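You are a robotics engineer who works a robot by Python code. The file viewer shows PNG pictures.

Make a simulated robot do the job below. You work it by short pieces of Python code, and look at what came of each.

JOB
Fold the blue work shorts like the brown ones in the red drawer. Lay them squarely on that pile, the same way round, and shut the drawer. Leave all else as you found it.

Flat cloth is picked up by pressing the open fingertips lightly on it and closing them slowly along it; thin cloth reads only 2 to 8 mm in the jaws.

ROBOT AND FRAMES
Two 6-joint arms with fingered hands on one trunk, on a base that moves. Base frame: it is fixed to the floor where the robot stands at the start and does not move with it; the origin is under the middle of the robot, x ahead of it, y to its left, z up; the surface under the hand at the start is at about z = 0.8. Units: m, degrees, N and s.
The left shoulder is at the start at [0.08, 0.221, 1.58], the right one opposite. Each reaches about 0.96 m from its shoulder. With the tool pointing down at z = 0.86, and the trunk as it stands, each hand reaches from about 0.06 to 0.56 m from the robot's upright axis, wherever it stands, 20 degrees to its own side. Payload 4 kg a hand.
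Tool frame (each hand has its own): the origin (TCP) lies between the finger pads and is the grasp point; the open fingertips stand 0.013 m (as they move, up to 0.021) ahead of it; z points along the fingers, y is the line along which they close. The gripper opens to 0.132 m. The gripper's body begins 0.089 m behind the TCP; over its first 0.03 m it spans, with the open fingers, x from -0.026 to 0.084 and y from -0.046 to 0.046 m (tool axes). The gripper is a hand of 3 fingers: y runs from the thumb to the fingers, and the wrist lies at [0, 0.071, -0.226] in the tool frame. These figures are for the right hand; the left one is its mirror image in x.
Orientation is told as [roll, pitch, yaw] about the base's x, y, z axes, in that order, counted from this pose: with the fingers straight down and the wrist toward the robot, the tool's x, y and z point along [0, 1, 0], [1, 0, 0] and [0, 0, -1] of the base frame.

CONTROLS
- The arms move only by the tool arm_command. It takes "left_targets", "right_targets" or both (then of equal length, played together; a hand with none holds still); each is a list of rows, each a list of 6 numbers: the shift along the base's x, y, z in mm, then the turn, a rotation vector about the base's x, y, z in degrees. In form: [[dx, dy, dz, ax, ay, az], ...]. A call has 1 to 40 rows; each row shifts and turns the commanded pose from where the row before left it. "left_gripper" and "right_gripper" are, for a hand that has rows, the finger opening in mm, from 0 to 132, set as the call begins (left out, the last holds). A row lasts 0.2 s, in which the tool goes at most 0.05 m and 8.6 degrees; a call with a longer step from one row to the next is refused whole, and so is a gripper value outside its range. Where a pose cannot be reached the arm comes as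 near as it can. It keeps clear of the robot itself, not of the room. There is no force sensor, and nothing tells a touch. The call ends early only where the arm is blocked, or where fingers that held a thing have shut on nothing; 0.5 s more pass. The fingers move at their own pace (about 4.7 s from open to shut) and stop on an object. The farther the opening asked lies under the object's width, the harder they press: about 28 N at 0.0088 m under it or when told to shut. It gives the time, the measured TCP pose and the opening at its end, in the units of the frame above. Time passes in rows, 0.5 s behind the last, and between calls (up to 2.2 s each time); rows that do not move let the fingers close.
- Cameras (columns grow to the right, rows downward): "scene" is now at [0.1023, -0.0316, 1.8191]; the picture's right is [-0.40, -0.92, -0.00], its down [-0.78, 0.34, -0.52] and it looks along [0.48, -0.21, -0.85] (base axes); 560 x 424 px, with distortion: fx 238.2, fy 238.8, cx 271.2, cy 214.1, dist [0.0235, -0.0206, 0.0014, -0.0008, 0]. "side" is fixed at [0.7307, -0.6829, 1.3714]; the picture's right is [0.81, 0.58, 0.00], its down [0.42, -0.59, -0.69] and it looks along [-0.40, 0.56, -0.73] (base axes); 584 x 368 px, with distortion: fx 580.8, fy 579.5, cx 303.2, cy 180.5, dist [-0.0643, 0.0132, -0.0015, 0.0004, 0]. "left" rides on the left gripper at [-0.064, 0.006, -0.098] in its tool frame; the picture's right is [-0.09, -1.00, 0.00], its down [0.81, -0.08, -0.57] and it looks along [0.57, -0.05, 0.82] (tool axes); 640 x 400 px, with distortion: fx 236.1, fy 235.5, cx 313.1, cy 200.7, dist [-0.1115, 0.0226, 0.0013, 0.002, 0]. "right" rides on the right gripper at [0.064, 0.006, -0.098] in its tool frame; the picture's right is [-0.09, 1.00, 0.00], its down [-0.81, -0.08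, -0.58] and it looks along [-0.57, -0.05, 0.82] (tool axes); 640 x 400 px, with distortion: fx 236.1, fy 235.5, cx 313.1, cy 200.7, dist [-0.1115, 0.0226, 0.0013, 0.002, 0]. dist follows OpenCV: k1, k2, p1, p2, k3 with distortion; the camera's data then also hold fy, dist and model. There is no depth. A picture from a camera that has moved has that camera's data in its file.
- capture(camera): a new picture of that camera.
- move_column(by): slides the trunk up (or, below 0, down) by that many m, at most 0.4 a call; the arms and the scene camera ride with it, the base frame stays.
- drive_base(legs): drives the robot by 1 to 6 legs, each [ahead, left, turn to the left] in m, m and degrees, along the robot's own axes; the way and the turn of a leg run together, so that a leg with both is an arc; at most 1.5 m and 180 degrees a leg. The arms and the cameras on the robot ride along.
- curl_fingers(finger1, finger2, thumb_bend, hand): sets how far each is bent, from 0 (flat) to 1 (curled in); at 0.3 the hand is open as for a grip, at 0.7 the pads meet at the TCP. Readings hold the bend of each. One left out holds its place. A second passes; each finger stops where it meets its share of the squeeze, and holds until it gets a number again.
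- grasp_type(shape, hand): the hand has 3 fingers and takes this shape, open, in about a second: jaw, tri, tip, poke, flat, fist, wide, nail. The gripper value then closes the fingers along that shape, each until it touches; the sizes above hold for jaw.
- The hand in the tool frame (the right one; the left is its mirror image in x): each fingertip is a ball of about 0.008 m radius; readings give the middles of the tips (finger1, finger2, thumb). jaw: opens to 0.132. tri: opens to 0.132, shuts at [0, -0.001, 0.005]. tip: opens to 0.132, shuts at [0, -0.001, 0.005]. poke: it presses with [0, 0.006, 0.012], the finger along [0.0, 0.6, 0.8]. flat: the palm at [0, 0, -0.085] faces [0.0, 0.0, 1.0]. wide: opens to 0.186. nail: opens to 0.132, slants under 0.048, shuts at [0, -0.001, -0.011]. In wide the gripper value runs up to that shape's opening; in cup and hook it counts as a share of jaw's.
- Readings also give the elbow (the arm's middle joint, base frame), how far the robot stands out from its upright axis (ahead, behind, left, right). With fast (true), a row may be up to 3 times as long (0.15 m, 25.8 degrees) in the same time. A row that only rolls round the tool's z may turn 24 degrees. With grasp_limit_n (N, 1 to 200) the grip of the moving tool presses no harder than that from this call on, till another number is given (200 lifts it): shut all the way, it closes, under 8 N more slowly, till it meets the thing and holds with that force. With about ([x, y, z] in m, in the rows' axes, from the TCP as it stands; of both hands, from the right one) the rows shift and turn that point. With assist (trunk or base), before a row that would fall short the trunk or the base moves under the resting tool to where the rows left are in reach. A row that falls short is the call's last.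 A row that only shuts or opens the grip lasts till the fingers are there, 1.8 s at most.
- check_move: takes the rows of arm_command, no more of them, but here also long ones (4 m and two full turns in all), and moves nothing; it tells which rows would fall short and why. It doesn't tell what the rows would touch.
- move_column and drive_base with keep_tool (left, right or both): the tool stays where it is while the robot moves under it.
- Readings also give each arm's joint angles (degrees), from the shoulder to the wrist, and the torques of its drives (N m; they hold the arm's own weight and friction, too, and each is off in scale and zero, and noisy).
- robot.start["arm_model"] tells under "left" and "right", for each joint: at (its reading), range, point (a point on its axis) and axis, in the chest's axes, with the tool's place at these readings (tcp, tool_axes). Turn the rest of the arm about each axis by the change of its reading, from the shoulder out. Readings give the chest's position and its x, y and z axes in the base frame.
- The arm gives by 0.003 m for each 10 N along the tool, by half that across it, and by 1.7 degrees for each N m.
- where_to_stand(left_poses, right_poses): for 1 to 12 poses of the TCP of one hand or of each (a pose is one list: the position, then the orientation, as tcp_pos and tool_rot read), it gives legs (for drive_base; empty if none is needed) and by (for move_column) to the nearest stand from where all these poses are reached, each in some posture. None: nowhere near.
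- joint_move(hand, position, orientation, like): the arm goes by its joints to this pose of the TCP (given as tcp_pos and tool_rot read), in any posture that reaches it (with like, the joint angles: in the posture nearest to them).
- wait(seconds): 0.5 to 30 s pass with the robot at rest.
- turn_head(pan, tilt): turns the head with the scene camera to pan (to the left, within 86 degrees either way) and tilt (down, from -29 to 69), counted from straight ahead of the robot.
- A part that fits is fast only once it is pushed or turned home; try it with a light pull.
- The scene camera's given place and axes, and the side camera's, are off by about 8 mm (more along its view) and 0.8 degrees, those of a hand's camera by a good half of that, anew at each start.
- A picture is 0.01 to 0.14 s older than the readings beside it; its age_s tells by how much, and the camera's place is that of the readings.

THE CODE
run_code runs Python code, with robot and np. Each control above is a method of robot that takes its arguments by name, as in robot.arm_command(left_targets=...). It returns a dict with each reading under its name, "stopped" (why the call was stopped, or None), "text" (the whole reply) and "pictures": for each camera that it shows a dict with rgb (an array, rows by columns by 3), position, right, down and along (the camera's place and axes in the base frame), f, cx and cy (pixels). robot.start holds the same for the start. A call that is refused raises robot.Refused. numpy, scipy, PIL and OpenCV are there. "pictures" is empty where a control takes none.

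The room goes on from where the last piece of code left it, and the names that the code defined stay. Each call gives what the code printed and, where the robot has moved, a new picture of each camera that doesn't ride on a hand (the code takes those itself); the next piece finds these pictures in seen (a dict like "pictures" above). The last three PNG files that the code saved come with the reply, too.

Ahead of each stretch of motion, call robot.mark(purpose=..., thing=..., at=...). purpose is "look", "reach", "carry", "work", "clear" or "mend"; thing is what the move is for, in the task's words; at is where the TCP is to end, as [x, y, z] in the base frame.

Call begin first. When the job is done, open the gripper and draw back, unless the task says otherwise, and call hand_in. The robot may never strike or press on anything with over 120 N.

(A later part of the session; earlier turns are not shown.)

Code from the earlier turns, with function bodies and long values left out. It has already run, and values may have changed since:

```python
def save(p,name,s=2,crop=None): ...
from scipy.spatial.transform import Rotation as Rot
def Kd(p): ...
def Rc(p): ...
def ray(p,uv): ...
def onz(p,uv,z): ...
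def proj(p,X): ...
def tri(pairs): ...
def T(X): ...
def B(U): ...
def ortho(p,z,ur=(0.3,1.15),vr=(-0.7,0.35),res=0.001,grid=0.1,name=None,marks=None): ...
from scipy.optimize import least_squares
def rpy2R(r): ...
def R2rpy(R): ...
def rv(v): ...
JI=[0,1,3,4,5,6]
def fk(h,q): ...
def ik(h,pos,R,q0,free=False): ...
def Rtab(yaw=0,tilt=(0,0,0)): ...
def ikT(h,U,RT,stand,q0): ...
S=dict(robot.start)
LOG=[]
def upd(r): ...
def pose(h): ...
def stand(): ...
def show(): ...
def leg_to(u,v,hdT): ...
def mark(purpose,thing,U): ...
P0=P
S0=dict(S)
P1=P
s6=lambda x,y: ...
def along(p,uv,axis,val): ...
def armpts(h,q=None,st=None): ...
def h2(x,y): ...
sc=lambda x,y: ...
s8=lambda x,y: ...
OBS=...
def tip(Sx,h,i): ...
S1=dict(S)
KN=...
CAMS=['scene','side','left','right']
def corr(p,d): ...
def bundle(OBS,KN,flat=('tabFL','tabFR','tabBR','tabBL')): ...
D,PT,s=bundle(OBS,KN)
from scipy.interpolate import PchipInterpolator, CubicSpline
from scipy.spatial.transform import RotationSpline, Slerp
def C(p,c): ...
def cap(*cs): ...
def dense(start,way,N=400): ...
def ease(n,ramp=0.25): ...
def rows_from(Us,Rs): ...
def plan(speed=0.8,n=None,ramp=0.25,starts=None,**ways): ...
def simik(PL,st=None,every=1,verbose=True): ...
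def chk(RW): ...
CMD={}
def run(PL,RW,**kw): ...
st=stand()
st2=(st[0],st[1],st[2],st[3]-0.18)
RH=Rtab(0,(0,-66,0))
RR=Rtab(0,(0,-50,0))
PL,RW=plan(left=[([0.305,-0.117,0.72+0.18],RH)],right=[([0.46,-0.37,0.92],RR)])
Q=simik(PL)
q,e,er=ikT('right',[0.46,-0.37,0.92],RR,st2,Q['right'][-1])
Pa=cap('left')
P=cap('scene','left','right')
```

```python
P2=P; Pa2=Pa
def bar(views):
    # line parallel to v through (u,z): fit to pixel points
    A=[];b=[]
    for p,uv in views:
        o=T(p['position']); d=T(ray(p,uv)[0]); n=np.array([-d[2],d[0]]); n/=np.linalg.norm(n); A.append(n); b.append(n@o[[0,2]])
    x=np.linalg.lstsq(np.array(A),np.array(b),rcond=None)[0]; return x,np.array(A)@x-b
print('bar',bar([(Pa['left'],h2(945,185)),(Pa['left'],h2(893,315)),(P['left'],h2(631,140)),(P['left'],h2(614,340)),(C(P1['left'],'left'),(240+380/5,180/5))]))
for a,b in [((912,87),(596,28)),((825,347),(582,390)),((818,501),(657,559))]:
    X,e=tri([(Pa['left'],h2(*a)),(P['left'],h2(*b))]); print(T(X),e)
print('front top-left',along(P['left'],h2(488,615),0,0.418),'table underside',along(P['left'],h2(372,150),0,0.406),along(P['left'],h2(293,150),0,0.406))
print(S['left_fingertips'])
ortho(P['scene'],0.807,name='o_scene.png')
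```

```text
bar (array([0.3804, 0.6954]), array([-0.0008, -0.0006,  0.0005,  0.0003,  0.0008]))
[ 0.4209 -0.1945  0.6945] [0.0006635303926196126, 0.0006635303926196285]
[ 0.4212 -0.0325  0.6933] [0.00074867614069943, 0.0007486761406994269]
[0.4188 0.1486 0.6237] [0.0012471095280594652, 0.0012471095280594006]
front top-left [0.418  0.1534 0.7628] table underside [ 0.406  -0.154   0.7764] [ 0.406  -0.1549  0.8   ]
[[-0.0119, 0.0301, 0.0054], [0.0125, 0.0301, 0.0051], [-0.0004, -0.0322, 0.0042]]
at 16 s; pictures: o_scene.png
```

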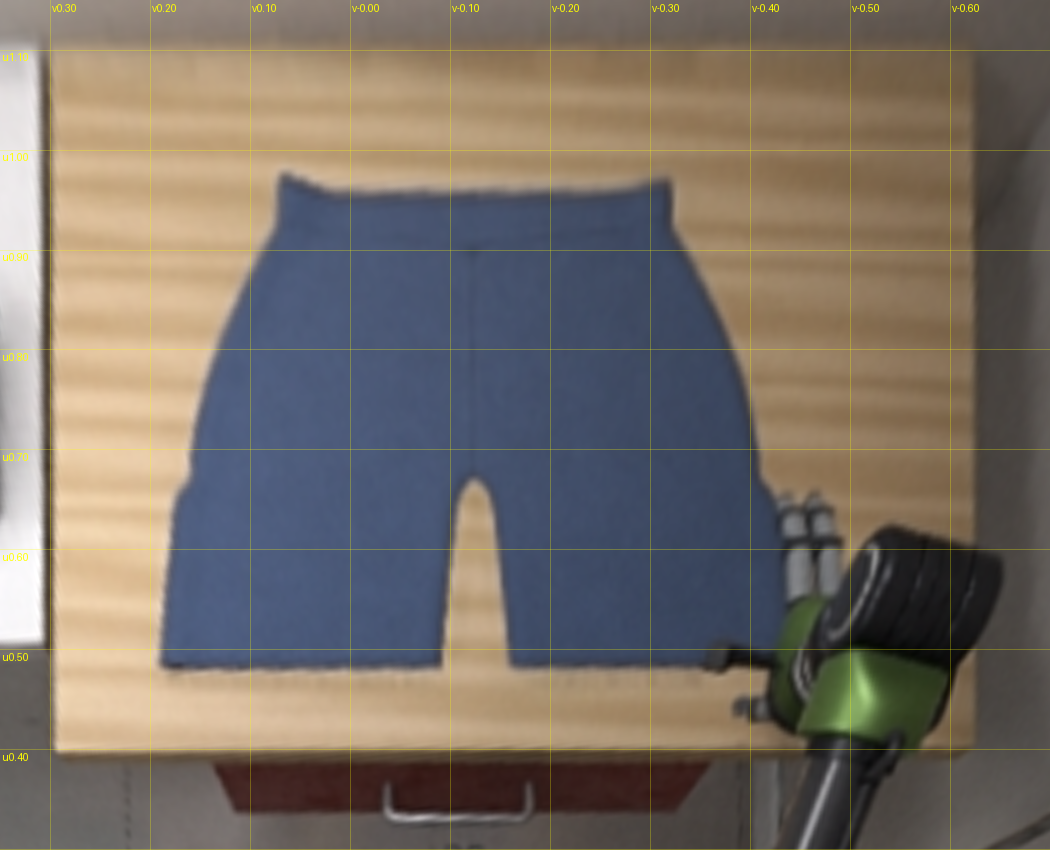

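```python
def grip(n=1,**g):
    kw={}
    for h in ('left','right'):
        if h in g: kw[h+'_targets']=[[0]*6]*n; kw[h+'_gripper']=g[h]
    if 'limit' in g: kw['grasp_limit_n']=g['limit']
    r=upd(robot.arm_command(**kw)); print('open',S['left_opening'],S['right_opening'],'t',S['clock']); return r
HG=np.array([0.387,-0.114,0.6925])
mark('reach','red drawer handle',HG)
PL,RW=plan(left=[(HG,RH)],speed=0.45); r=run(PL,RW)
r=grip(left=0)
P=cap('left'); save(P['left'],'left.png',2); print(S['left_fingertips'],S['left_joint torques']); show()
```

```text
left at [ 0.3863 -0.1151  0.6918] err mm [-0.7 -1.1 -0.7] rot err 0.4 open 0.0454
open 0.0008 0.1319 t 20.0
[[-0.0118, 0.0021, 0.0018], [0.0114, 0.0014, 0.0021], [0.0006, -0.0042, 0.0005]] [-1.13, 16.19, 2.71, 11.98, -1.3, 0.3, -0.06]
left U [ 0.388  -0.1145  0.6889] rpyT [  0.4 -65.6  -0.7] open 0.0008 q [-50.6, 9.8, 0.0, 53.4, -24.6, -46.7, 58.2]
right U [ 0.4595 -0.3695  0.9207] rpyT [ -0.1 -49.9  -0.1] open 0.1319 q [20.4, -1.2, 0.0, 114.1, 2.4, -103.1, -13.1]
stand [-0.12  -0.072  6.6    1.399] t 20.0
at 20 s; pictures: scene, side, left.png
```

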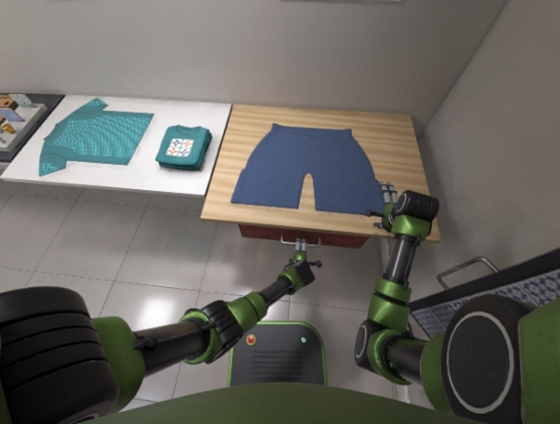

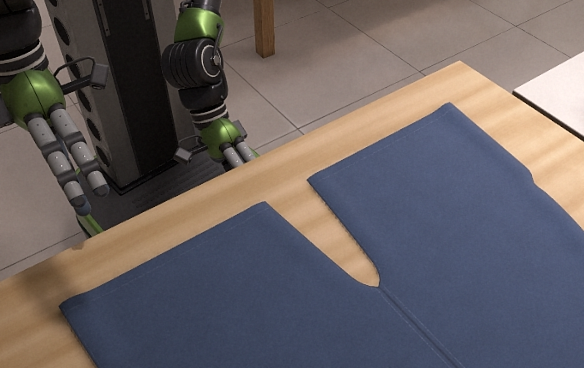

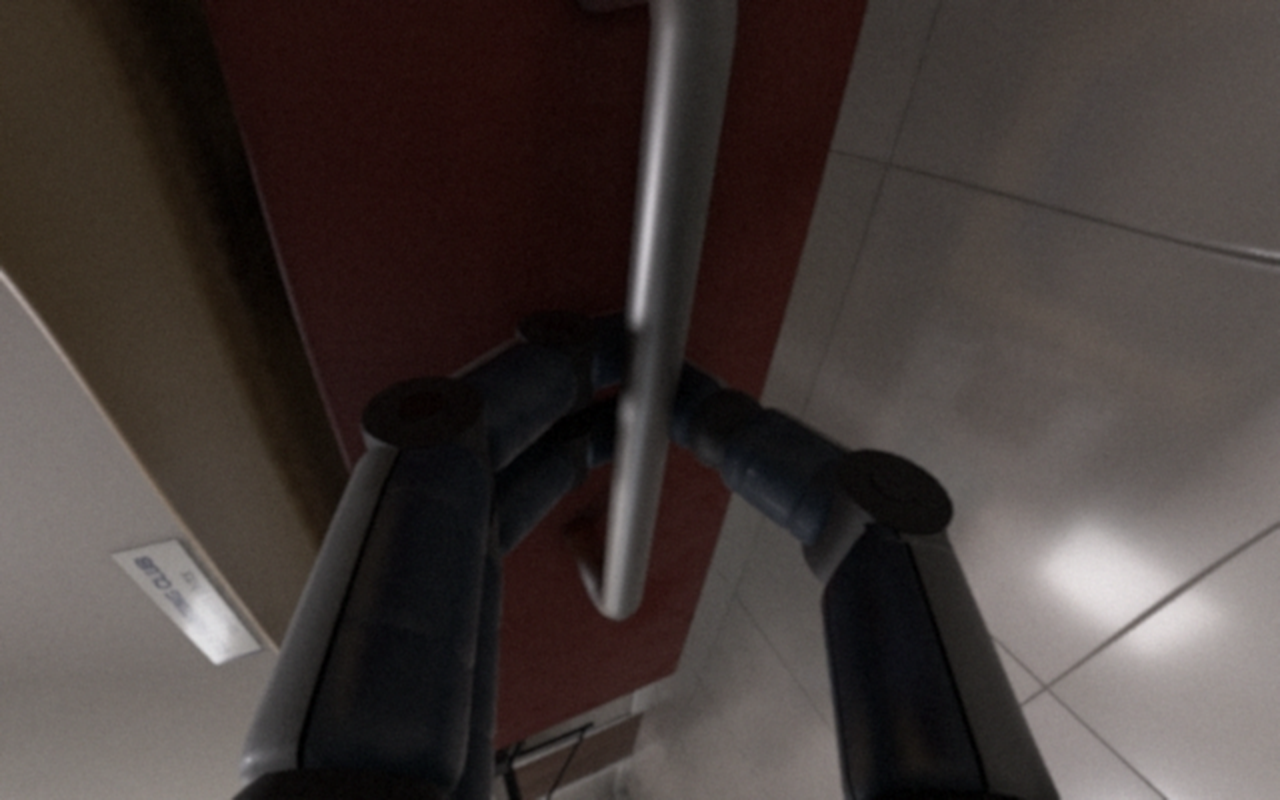

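```python
tq0=S['left_joint torques']
tgt=HG+[-0.27,0,0]
PL,RW=plan(left=[(tgt,RH)],speed=0.42,starts={'left':CMD['left']}); simik(PL); chk(RW)
mark('work','red drawer',tgt)
r=run(PL,RW); print(S['left_joint torques'],S['left_fingertips']); show()
P=cap('scene','side','left','right')
save(P['scene'],'scene.png',6,(200,190,400,350)); save(P['side'],'side.png',2)
```

```text
left n 18 maxerr [0. 0.] qmin [-95. -10.  53. -29. -68.  59.] qmax [-51.  10.  75. -25. -47. 100.] qend [-95. -10.  75. -28. -68. 100.] maxstep 4.0
CHECK: every row is in reach
left fingertips at the last pose, as now bent (base frame): [[0.074, -0.158, 0.693], [0.081, -0.135, 0.693], [0.074, -0.145, 0.688]]
left at [ 0.1182 -0.1146  0.6895] err mm [ 1.2 -0.6 -3. ] rot err 0.4 open 0.0
[-0.83, 9.25, 2.29, 12.71, -1.85, -1.44, 0.22] [[-0.0119, 0.0011, 0.0023], [0.0128, 0.0012, 0.0014], [0.0006, -0.0042, 0.0005]]
left U [ 0.1182 -0.1146  0.6895] rpyT [  0.3 -65.8  -0.6] open 0.0 q [-94.4, -9.4, 0.0, 74.9, -28.3, -67.1, 99.2]
right U [ 0.4591 -0.3694  0.9208] rpyT [ -0.1 -49.9  -0.1] open 0.1319 q [20.3, -1.0, 0.0, 113.8, 2.3, -103.0, -13.1]
stand [-0.122 -0.072  6.6    1.399] t 24.1
at 24 s; pictures: scene, side, scene.png, side.png
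```

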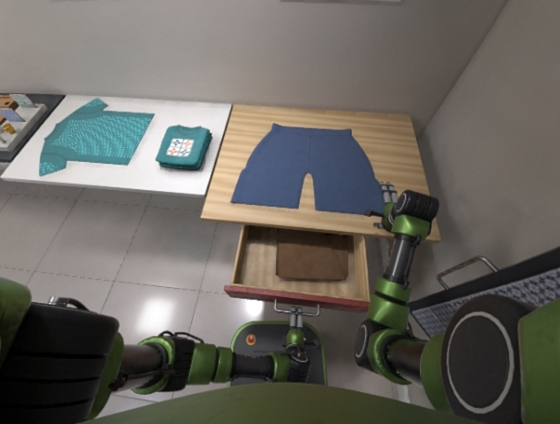

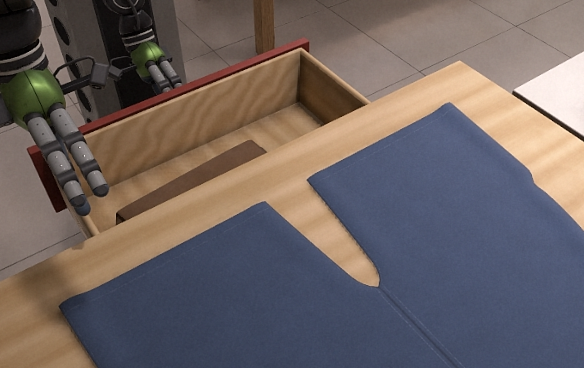

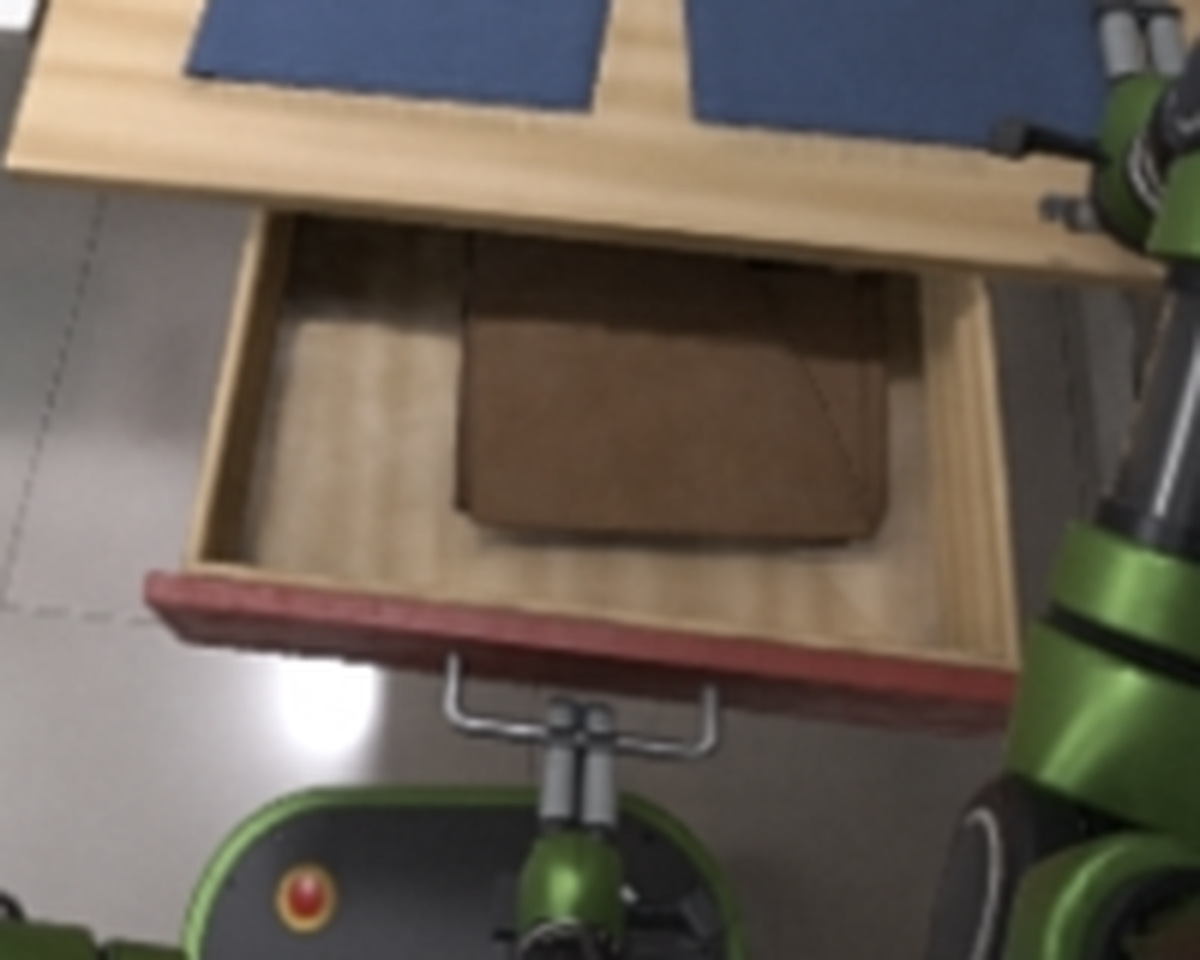

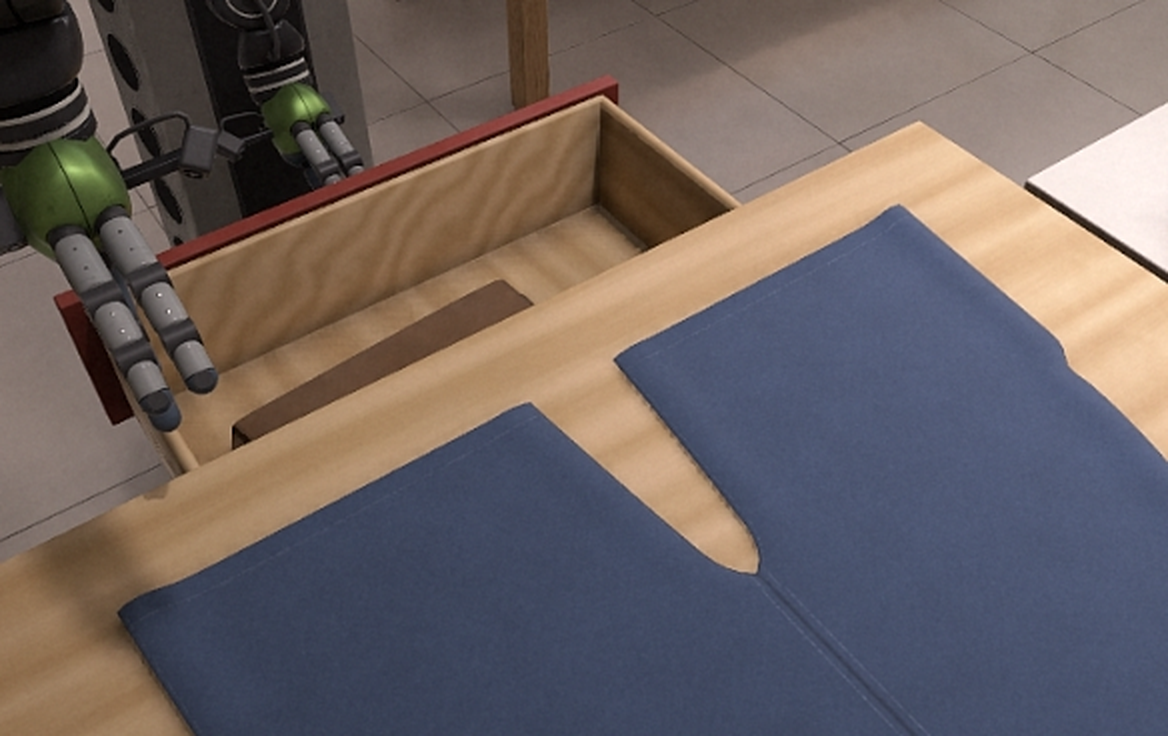

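```python
def capavg(c,n=8):
    ps=[robot.capture(camera=c)['pictures'][c] for _ in range(n)]
    p=C(ps[-1],c); p['raw']=ps[-1]; p['rgb']=np.clip(np.mean([x['rgb'].astype(float) for x in ps],0)+.5,0,255).astype(np.uint8)
    p['f32']=np.mean([x['rgb'].astype(np.float32) for x in ps],0); return p
ps=capavg('scene',12); P3=dict(P); P3['scene']=ps
s6=lambda x,y:(200+x/6-.42,190+y/6-.42)
for nm,a,b in [('pile FL',(499,279),(478,522)),('pile FR',(233,425),(868,540)),('floor FL',(597,205),(250,560)),('front TL',(611,75),(146,598))]:
    X,e=tri([(P['side'],h2(*a)),(ps,s6(*b))]); print(nm,T(X),e)
print('floor corner',along(P['side'],h2(597,205),1,0.128), 'box top',along(P['side'],h2(602,97),1,0.133))
def gain(p,g,gam=1.0):
    q=dict(p); src=p.get('f32',p['rgb'].astype(np.float32)); q['rgb']=np.clip(255*(np.clip(src*g/255,0,1))**gam,0,255).astype(np.uint8); return q
ortho(gain(ps,2.0),0.675,ur=(0.1,0.55),vr=(-0.42,0.18),res=0.0005,grid=0.05,name='o_scene.png')
```

```text
pile FL [ 0.2384 -0.0396  0.6643] [0.0021008655289880304, 0.0021008655289880534]
pile FR [ 0.2573 -0.3053  0.6592] [0.0009649160844911961, 0.0009649160844912919]
floor FL [0.1954 0.1072 0.6551] [0.0029874394858178978, 0.0029874394858179854]
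front TL [0.1458 0.1523 0.7597] [0.0024295432959926615, 0.0024295432959926294]
floor corner [0.1619 0.128  0.622 ] box top [0.1617 0.133  0.7517]
at 24 s; pictures: o_scene.png
```

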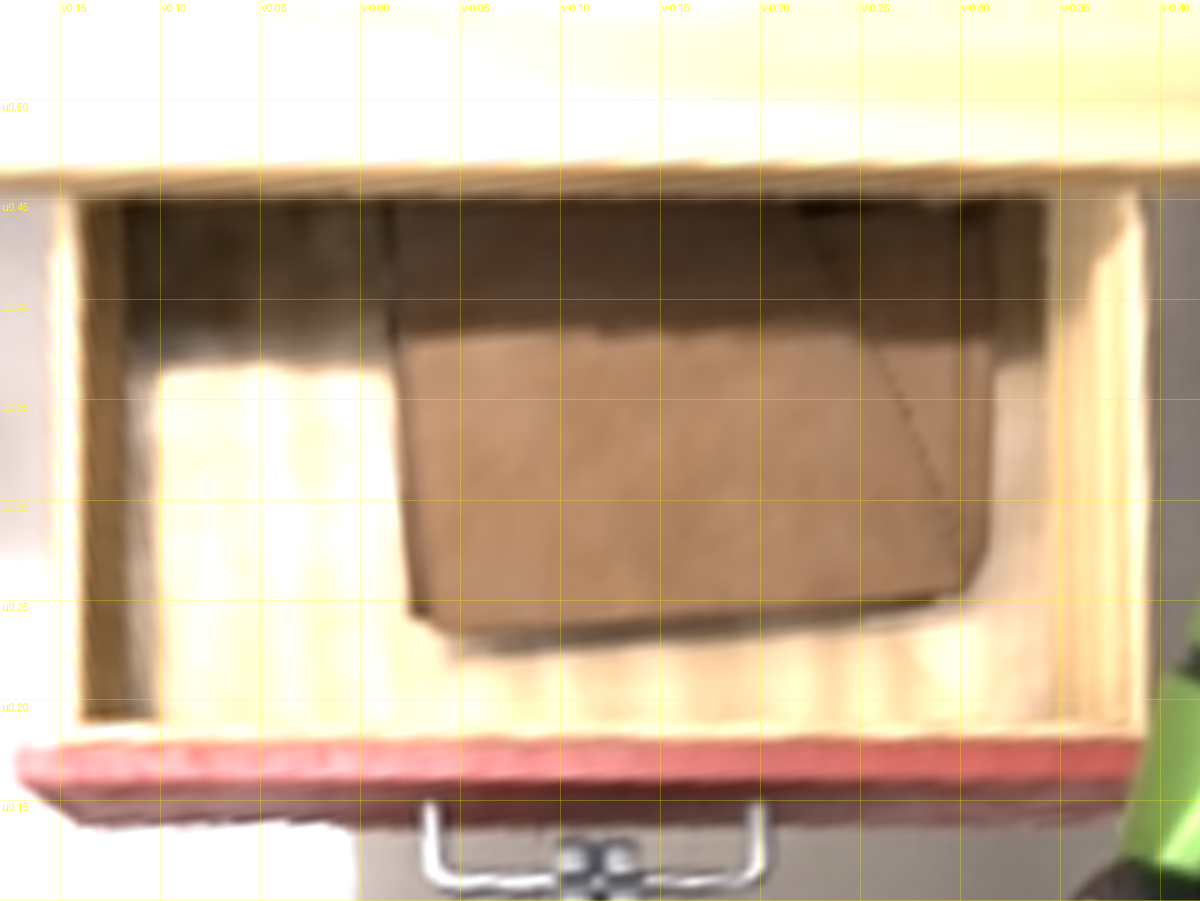

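```python
def barpose(u,pitch):
    R=Rtab(0,(0,pitch,0)); return (np.array([u,-0.114,0.6945])+R[:,2]*0.009,R)
print(barpose(0.11,-66)[0],pose('left')[0])
for ub,pt in [(0.02,-48),(0.0,-45),(-0.02,-40)]:
    PL,RW=plan(left=[barpose(ub,pt)],speed=0.35,starts={'left':CMD['left']}); simik(PL); chk(RW)
```

```text
[ 0.1182 -0.114   0.6908] [ 0.1182 -0.1146  0.6895]
left n 8 maxerr [0. 0.] qmin [-101.  -13.   75.  -28.  -74.   97.] qmax [-94.  -9.  86.  -8. -67.  99.] qend [-101.  -13.   86.   -8.  -74.   97.] maxstep 3.4
CHECK: every row is in reach
left fingertips at the last pose, as now bent (base frame): [[-0.012, -0.129, 0.687], [-0.005, -0.107, 0.687], [-0.013, -0.117, 0.684]]
left n 10 maxerr [0. 0.] qmin [-103.  -13.   75.  -28.  -75.   98.] qmax [-94.  -9.  87.  -5. -67.  99.] qend [-103.  -13.   87.   -5.  -75.   98.] maxstep 3.2
CHECK: every row is in reach
left fingertips at the last pose, as now bent (base frame): [[-0.032, -0.123, 0.686], [-0.024, -0.101, 0.686], [-0.032, -0.111, 0.684]]
left n 12 maxerr [0. 0.] qmin [-104.  -13.   75.  -28.  -76.   97.] qmax [-94.  -9.  89.   0. -67.  99.] qend [-104.  -13.   89.    0.  -76.   97.] maxstep 3.3
CHECK: every row is in reach
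left fingertips at the last pose, as now bent (base frame): [[-0.052, -0.116, 0.686], [-0.044, -0.093, 0.686], [-0.052, -0.103, 0.683]]
at 24 s; pictures: scene, side
```

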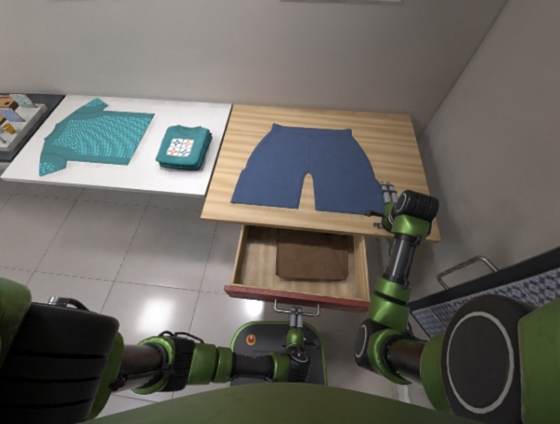

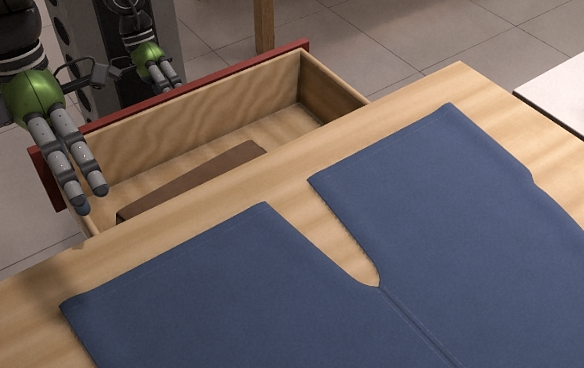

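```python
mark('work','red drawer',barpose(0.015,-48)[0])
for ub,pt in [(0.078,-60),(0.046,-54),(0.015,-48)]:
    PL,RW=plan(left=[barpose(ub,pt)],n=3,ramp=0,starts={'left':CMD['left']})
    r=run(PL,RW); print(S['left_joint torques'],S['left_fingertips'])
    if r['stopped'] or (pose('left')[0]-CMD['left'][0])[0]>0.004 or S['left_opening']>0.004: print('resistance'); break
ps=capavg('scene',12); pd=capavg('side',6); P4={'scene':ps,'side':pd}; show()
ortho(gain(ps,1.8),0.665,ur=(0.03,0.5),vr=(-0.42,0.18),res=0.0005,grid=0.05,name='o_scene.png')
save(gain(pd,1.5),'side.png',4,(20,20,340,260))
```

```text
left at [ 0.0867 -0.1148  0.6879] err mm [ 0.9 -0.8 -2.1] rot err 0.4 open 0.0
[-1.11, 8.18, 2.5, 12.14, -0.97, -0.87, 0.07] [[-0.0119, 0.0011, 0.0023], [0.0128, 0.0012, 0.0014], [0.0006, -0.0042, 0.0005]]
left at [ 0.0547 -0.1148  0.6864] err mm [ 1.4 -0.8 -2.8] rot err 0.3 open 0.0
[-1.0, 9.09, 2.63, 12.11, -0.66, -0.81, -0.07] [[-0.0119, 0.0011, 0.0023], [0.0128, 0.0012, 0.0014], [0.0005, -0.0021, 0.0005]]
left at [ 0.0234 -0.1146  0.6859] err mm [ 1.7 -0.6 -2.6] rot err 0.4 open 0.0
[-1.18, 8.76, 2.49, 12.89, -0.75, -1.02, 0.08] [[-0.0116, 0.0002, 0.0017], [0.0117, 0.0002, 0.0021], [0.0005, -0.0021, 0.0005]]
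left U [ 0.0234 -0.1146  0.6859] rpyT [ -0.1 -48.3  -0.2] open 0.0 q [-102.6, -12.4, 0.0, 85.4, -8.7, -74.0, 98.4]
right U [ 0.459  -0.3693  0.9209] rpyT [ -0.1 -49.9  -0.1] open 0.1319 q [20.3, -1.0, 0.0, 113.8, 2.3, -103.0, -13.1]
stand [-0.122 -0.072  6.6    1.399] t 27.5
at 28 s; pictures: scene, side, o_scene.png, side.png
```

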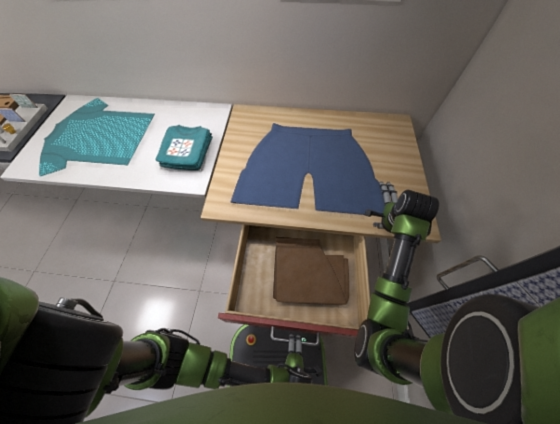

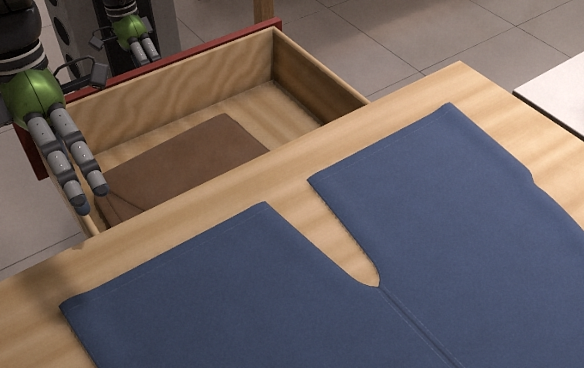

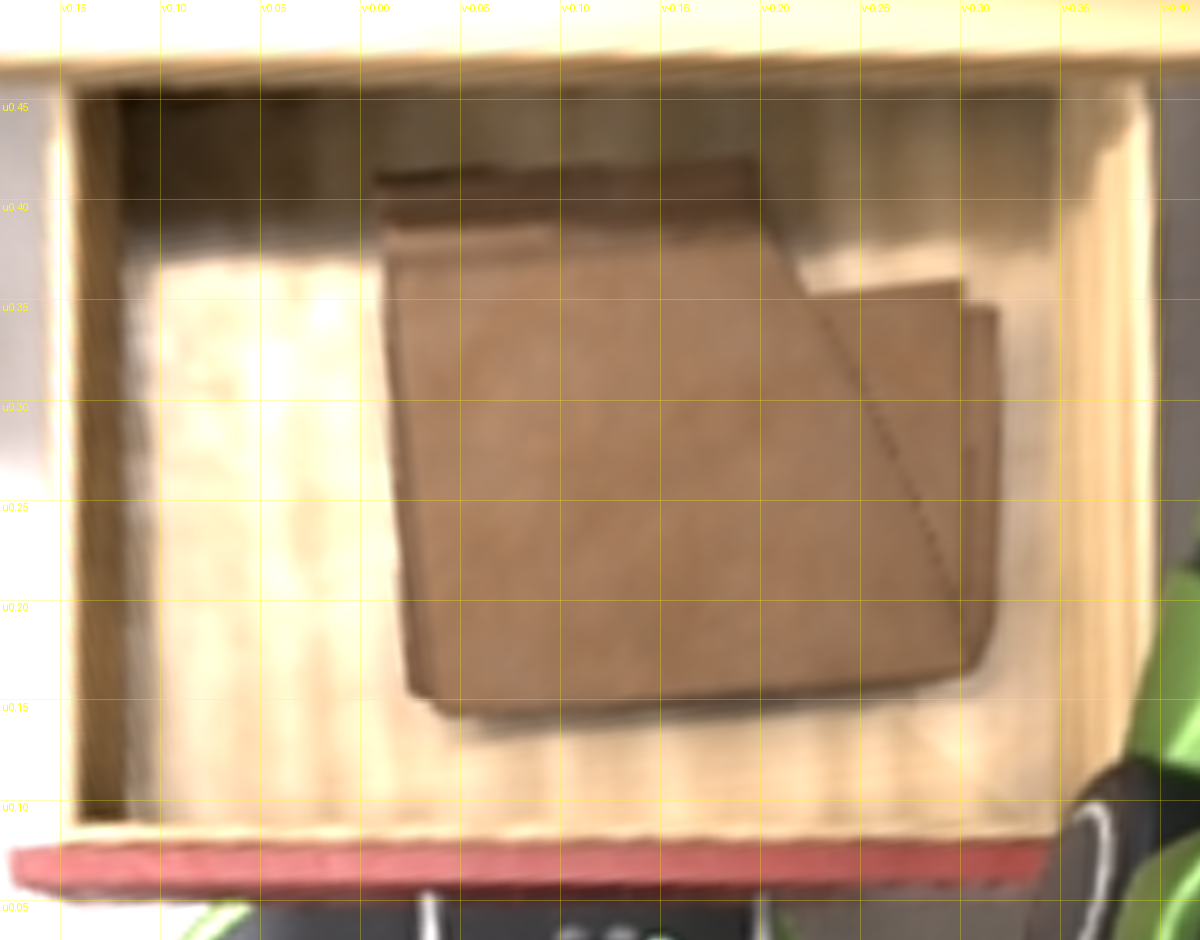

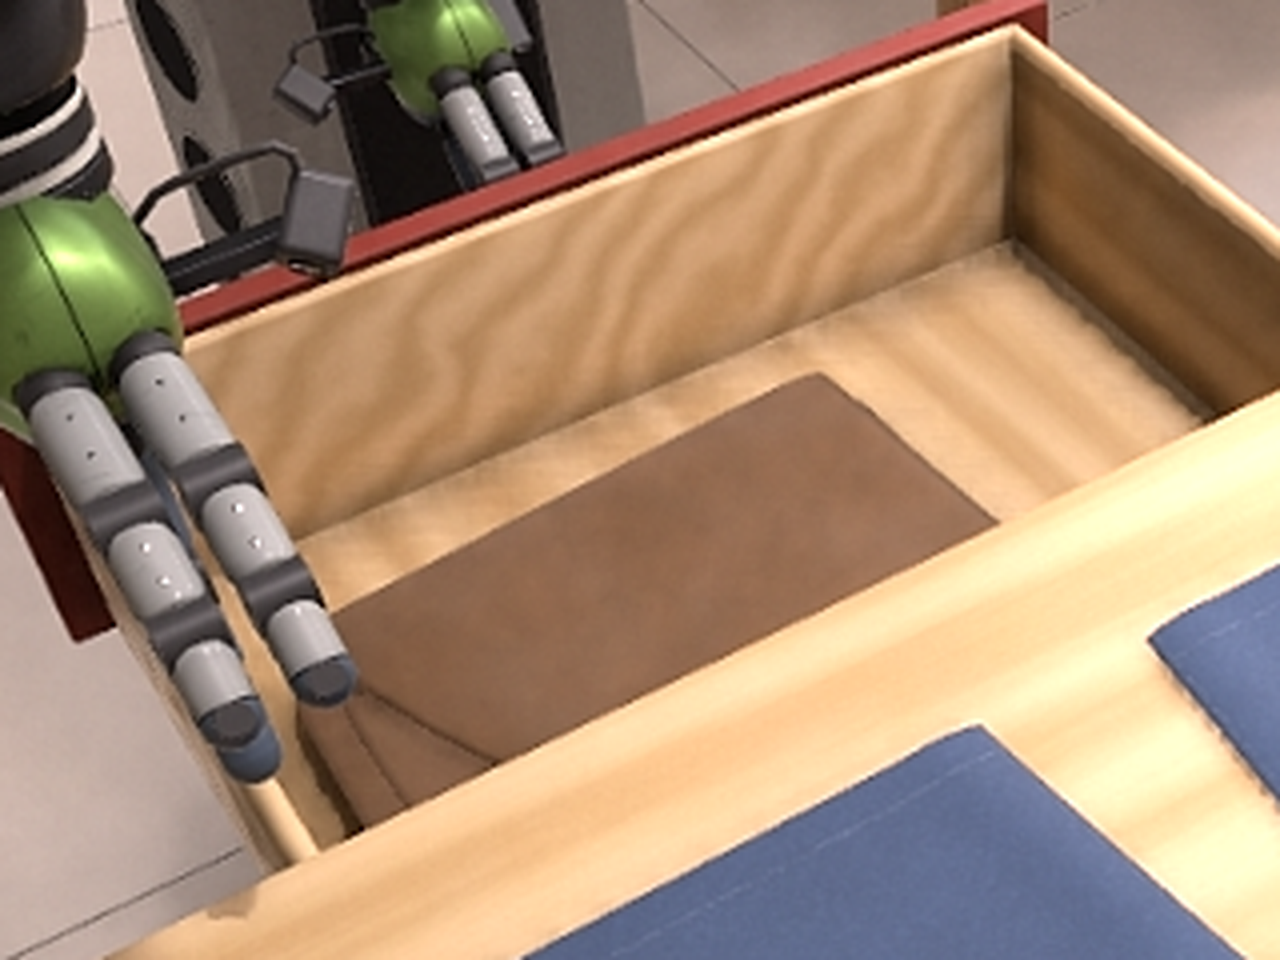

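```python
save(gain(ps,1.8),'scene.png',10,(255,225,365,320))
def minv(h,Q,st=None):
    pts=np.array([armpts(h,q,st) for q in Q]); return pts
RLK=Rtab(0,(0,-22,0))
PLa,RWa=plan(right=[([0.36,-0.25,0.90],Rtab(0,(0,-38,0))),([0.28,-0.13,0.85],Rtab(0,(0,-28,0)))]); Q=simik(PLa); chk(RWa)
pts=minv('right',Q['right']); print('elbow',pts[:,3][::2])
PLb,RWb=plan(right=[([0.215,0.04,0.78],RLK),([0.205,0.055,0.70],RLK)],starts={'right':(PLa['right'][0][-1],PLa['right'][1][-1])}); Q=simik(PLb)
pts=minv('right',Q['right']); print('elbow',pts[:,3][::2]); print(pts[-1]); print(armpts('left'))
```

```text
right n 11 maxerr [0.002 1.106] qmin [ -24.  -14.  113.    0. -115.  -13.] qmax [  21.   -1.  123.    7. -103.   33.] qend [ -24.  -13.  118.    7. -115.   33.] maxstep 6.7
CHECK: right hand would fall short: row 8 (row 8: joint 5 at its end (1 is at the shoulder); short by 0.037 m and 3.0 degrees; the last pose is in reach with the trunk moved by 0.05 m; with assist the robot looks for a place from which the rows are in reach)
right fingertips at the last pose, as now bent (base frame): [[0.293, -0.221, 0.881], [0.286, -0.243, 0.881], [0.164, -0.191, 0.811]]
elbow [[ 0.0113 -0.2886  1.0247]
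 [-0.0023 -0.2843  1.0237]
 [-0.0339 -0.28    1.0234]
 [-0.0568 -0.286   1.0249]
 [-0.0684 -0.2986  1.0266]
 [-0.061  -0.3033  1.026 ]
 [-0.0593 -0.3032  1.0258]]
right n 11 maxerr [0.001 0.76 ] qmin [ -52.  -13.   77.    7. -115.   33.] qmax [-24.   4. 118.  15. -90.  59.] qend [-52.   4.  77.  15. -90.  57.] maxstep 6.6
elbow [[-0.0593 -0.3032  1.0258]
 [-0.0479 -0.3006  1.0247]
 [-0.0196 -0.2794  1.0232]
 [-0.0023 -0.2552  1.0245]
 [ 0.0054 -0.2404  1.0263]
 [ 0.0113 -0.2287  1.0282]
 [ 0.0122 -0.2271  1.0285]]
[[-0.0218 -0.2801  1.5037]
 [-0.0215 -0.2802  1.4001]
 [-0.0174 -0.274   1.2878]
 [ 0.0122 -0.2271  1.0285]
 [ 0.0657 -0.1404  0.9733]
 [ 0.186   0.055   0.9357]
 [ 0.1645  0.0549  0.8691]
 [ 0.205   0.055   0.7   ]]
[[-0.0725  0.1585  1.5032]
 [-0.0722  0.1585  1.3996]
 [-0.0694  0.1825  1.2897]
 [-0.0667  0.2014  1.0252]
 [-0.0764  0.1083  0.9569]
 [-0.0995 -0.113   0.889 ]
 [-0.089  -0.1131  0.8198]
 [ 0.0229 -0.1135  0.6867]]
at 28 s; pictures: scene, side, scene.png
```

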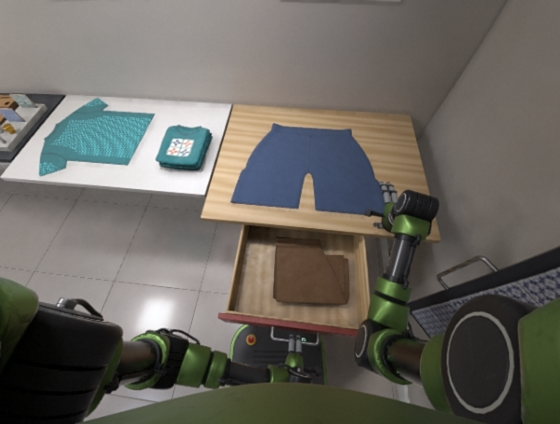

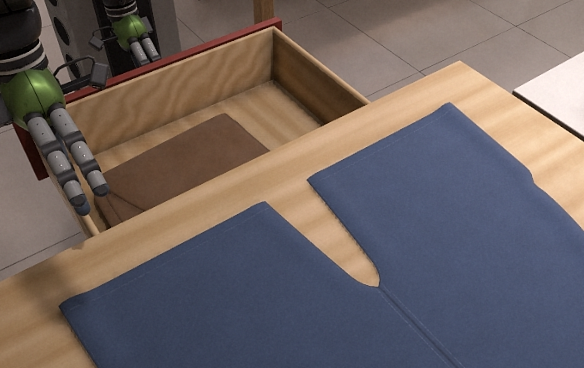

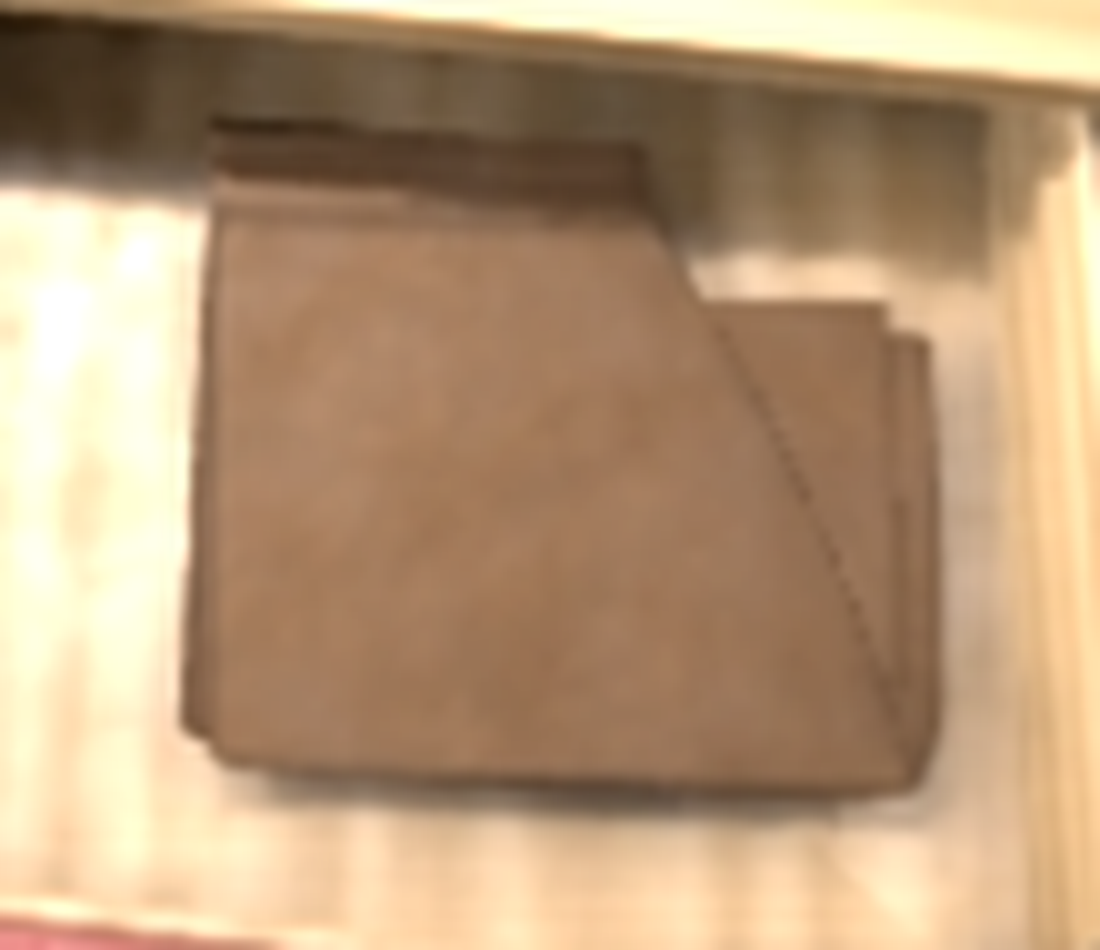

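```python
RLK=Rtab(0,(0,-24,0))
PLa,RWa=plan(right=[([0.36,-0.25,0.89],Rtab(0,(0,-45,0))),([0.30,-0.12,0.83],Rtab(0,(0,-36,0)))]); Q=simik(PLa); c=chk(RWa)
assert 'every row' in c['text']
mark('look','brown shorts in the red drawer',[0.225,0.05,0.71])
r=run(PLa,RWa); p1=capavg('right',6)
PLb,RWb=plan(right=[([0.24,0.03,0.78],Rtab(0,(0,-28,0))),([0.225,0.05,0.71],RLK)],speed=0.7); Q=simik(PLb); c=chk(RWb)
assert 'every row' in c['text']
r=run(PLb,RWb); p2=capavg('right',10)
PK1,PK2=p1,p2
save(gain(p1,1.5),'r1.png',2); save(gain(p2,1.6),'r2.png',2)
```

```text
right n 11 maxerr [0. 0.] qmin [ -27.  -17.  113.   -1. -105.  -13.] qmax [  21.   -1.  124.    2. -103.   34.] qend [ -27.  -13.  114.    2. -104.   34.] maxstep 7.0
CHECK: every row is in reach
right fingertips at the last pose, as now bent (base frame): [[0.311, -0.216, 0.87], [0.303, -0.238, 0.87], [0.192, -0.189, 0.783]]
right at [ 0.2999 -0.1199  0.8301] err mm [-0.1  0.1  0.1] rot err 0.3 open 0.1319
right n 11 maxerr [0. 0.] qmin [ -50.  -14.   79.    2. -105.   34.] qmax [-27.   4. 114.  13. -91.  57.] qend [-50.   4.  79.  13. -91.  56.] maxstep 6.2
CHECK: every row is in reach
right fingertips at the last pose, as now bent (base frame): [[0.299, -0.033, 0.735], [0.292, -0.056, 0.735], [0.165, -0.002, 0.676]]
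right at [0.2242 0.0502 0.7099] err mm [-0.8  0.2 -0.1] rot err 0.4 open 0.1319
at 34 s; pictures: scene, side, r1.png, r2.png
```

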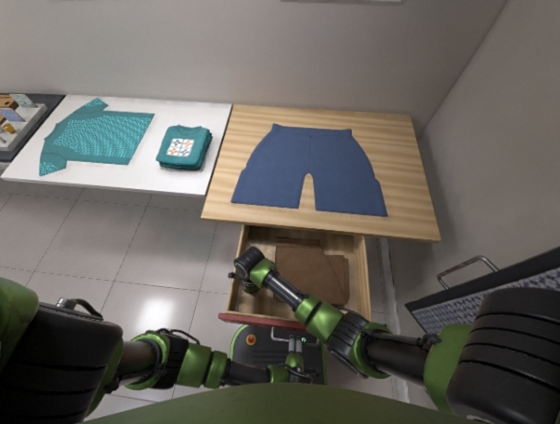

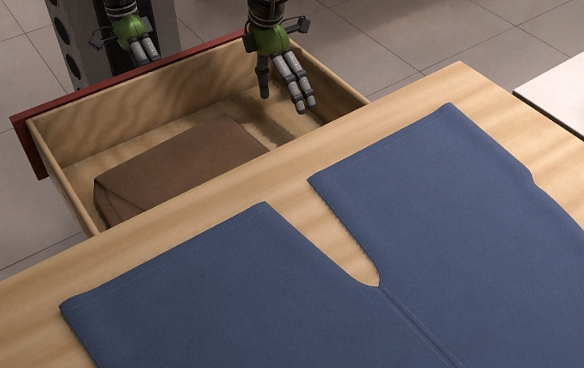

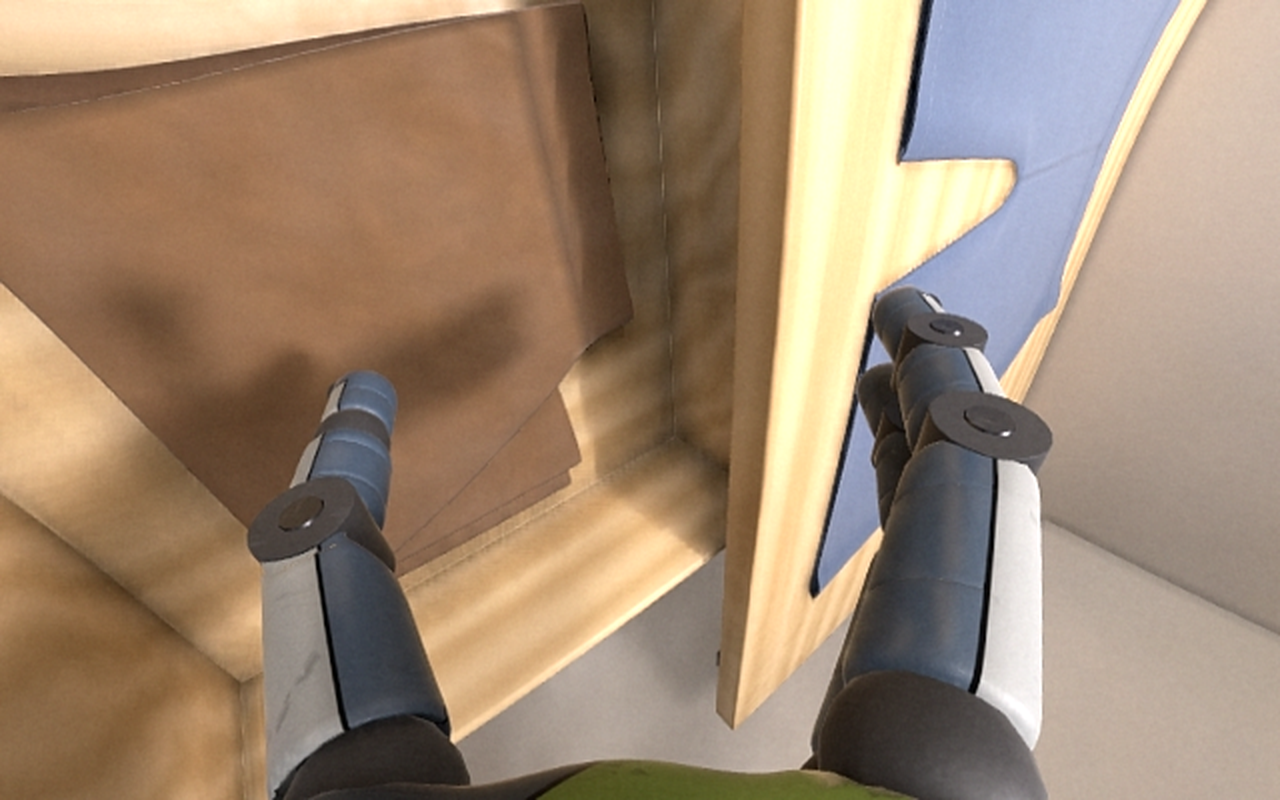

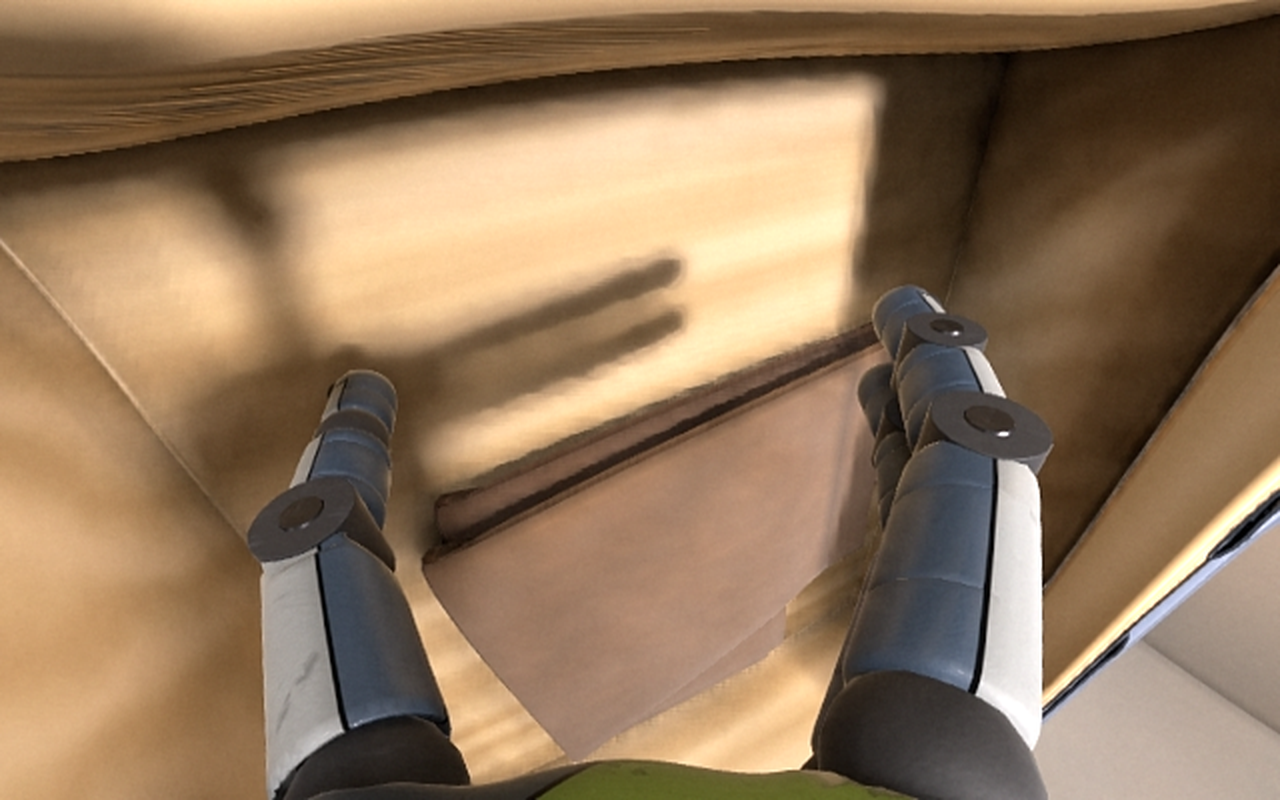

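```python
p2=capavg('right',24); PK2=p2
save(gain(p2,2.2,0.8),'r2a.png',12,(200,220,310,300))
save(gain(p2,2.6,0.8),'r2b.png',10,(320,145,450,235))
pd=capavg('side',16); ps=capavg('scene',12); P5={'side':pd,'scene':ps}
save(gain(pd,2.0,0.9),'side.png',12,(80,160,170,240))
```

```text
at 34 s; pictures: r2a.png, r2b.png, side.png
```

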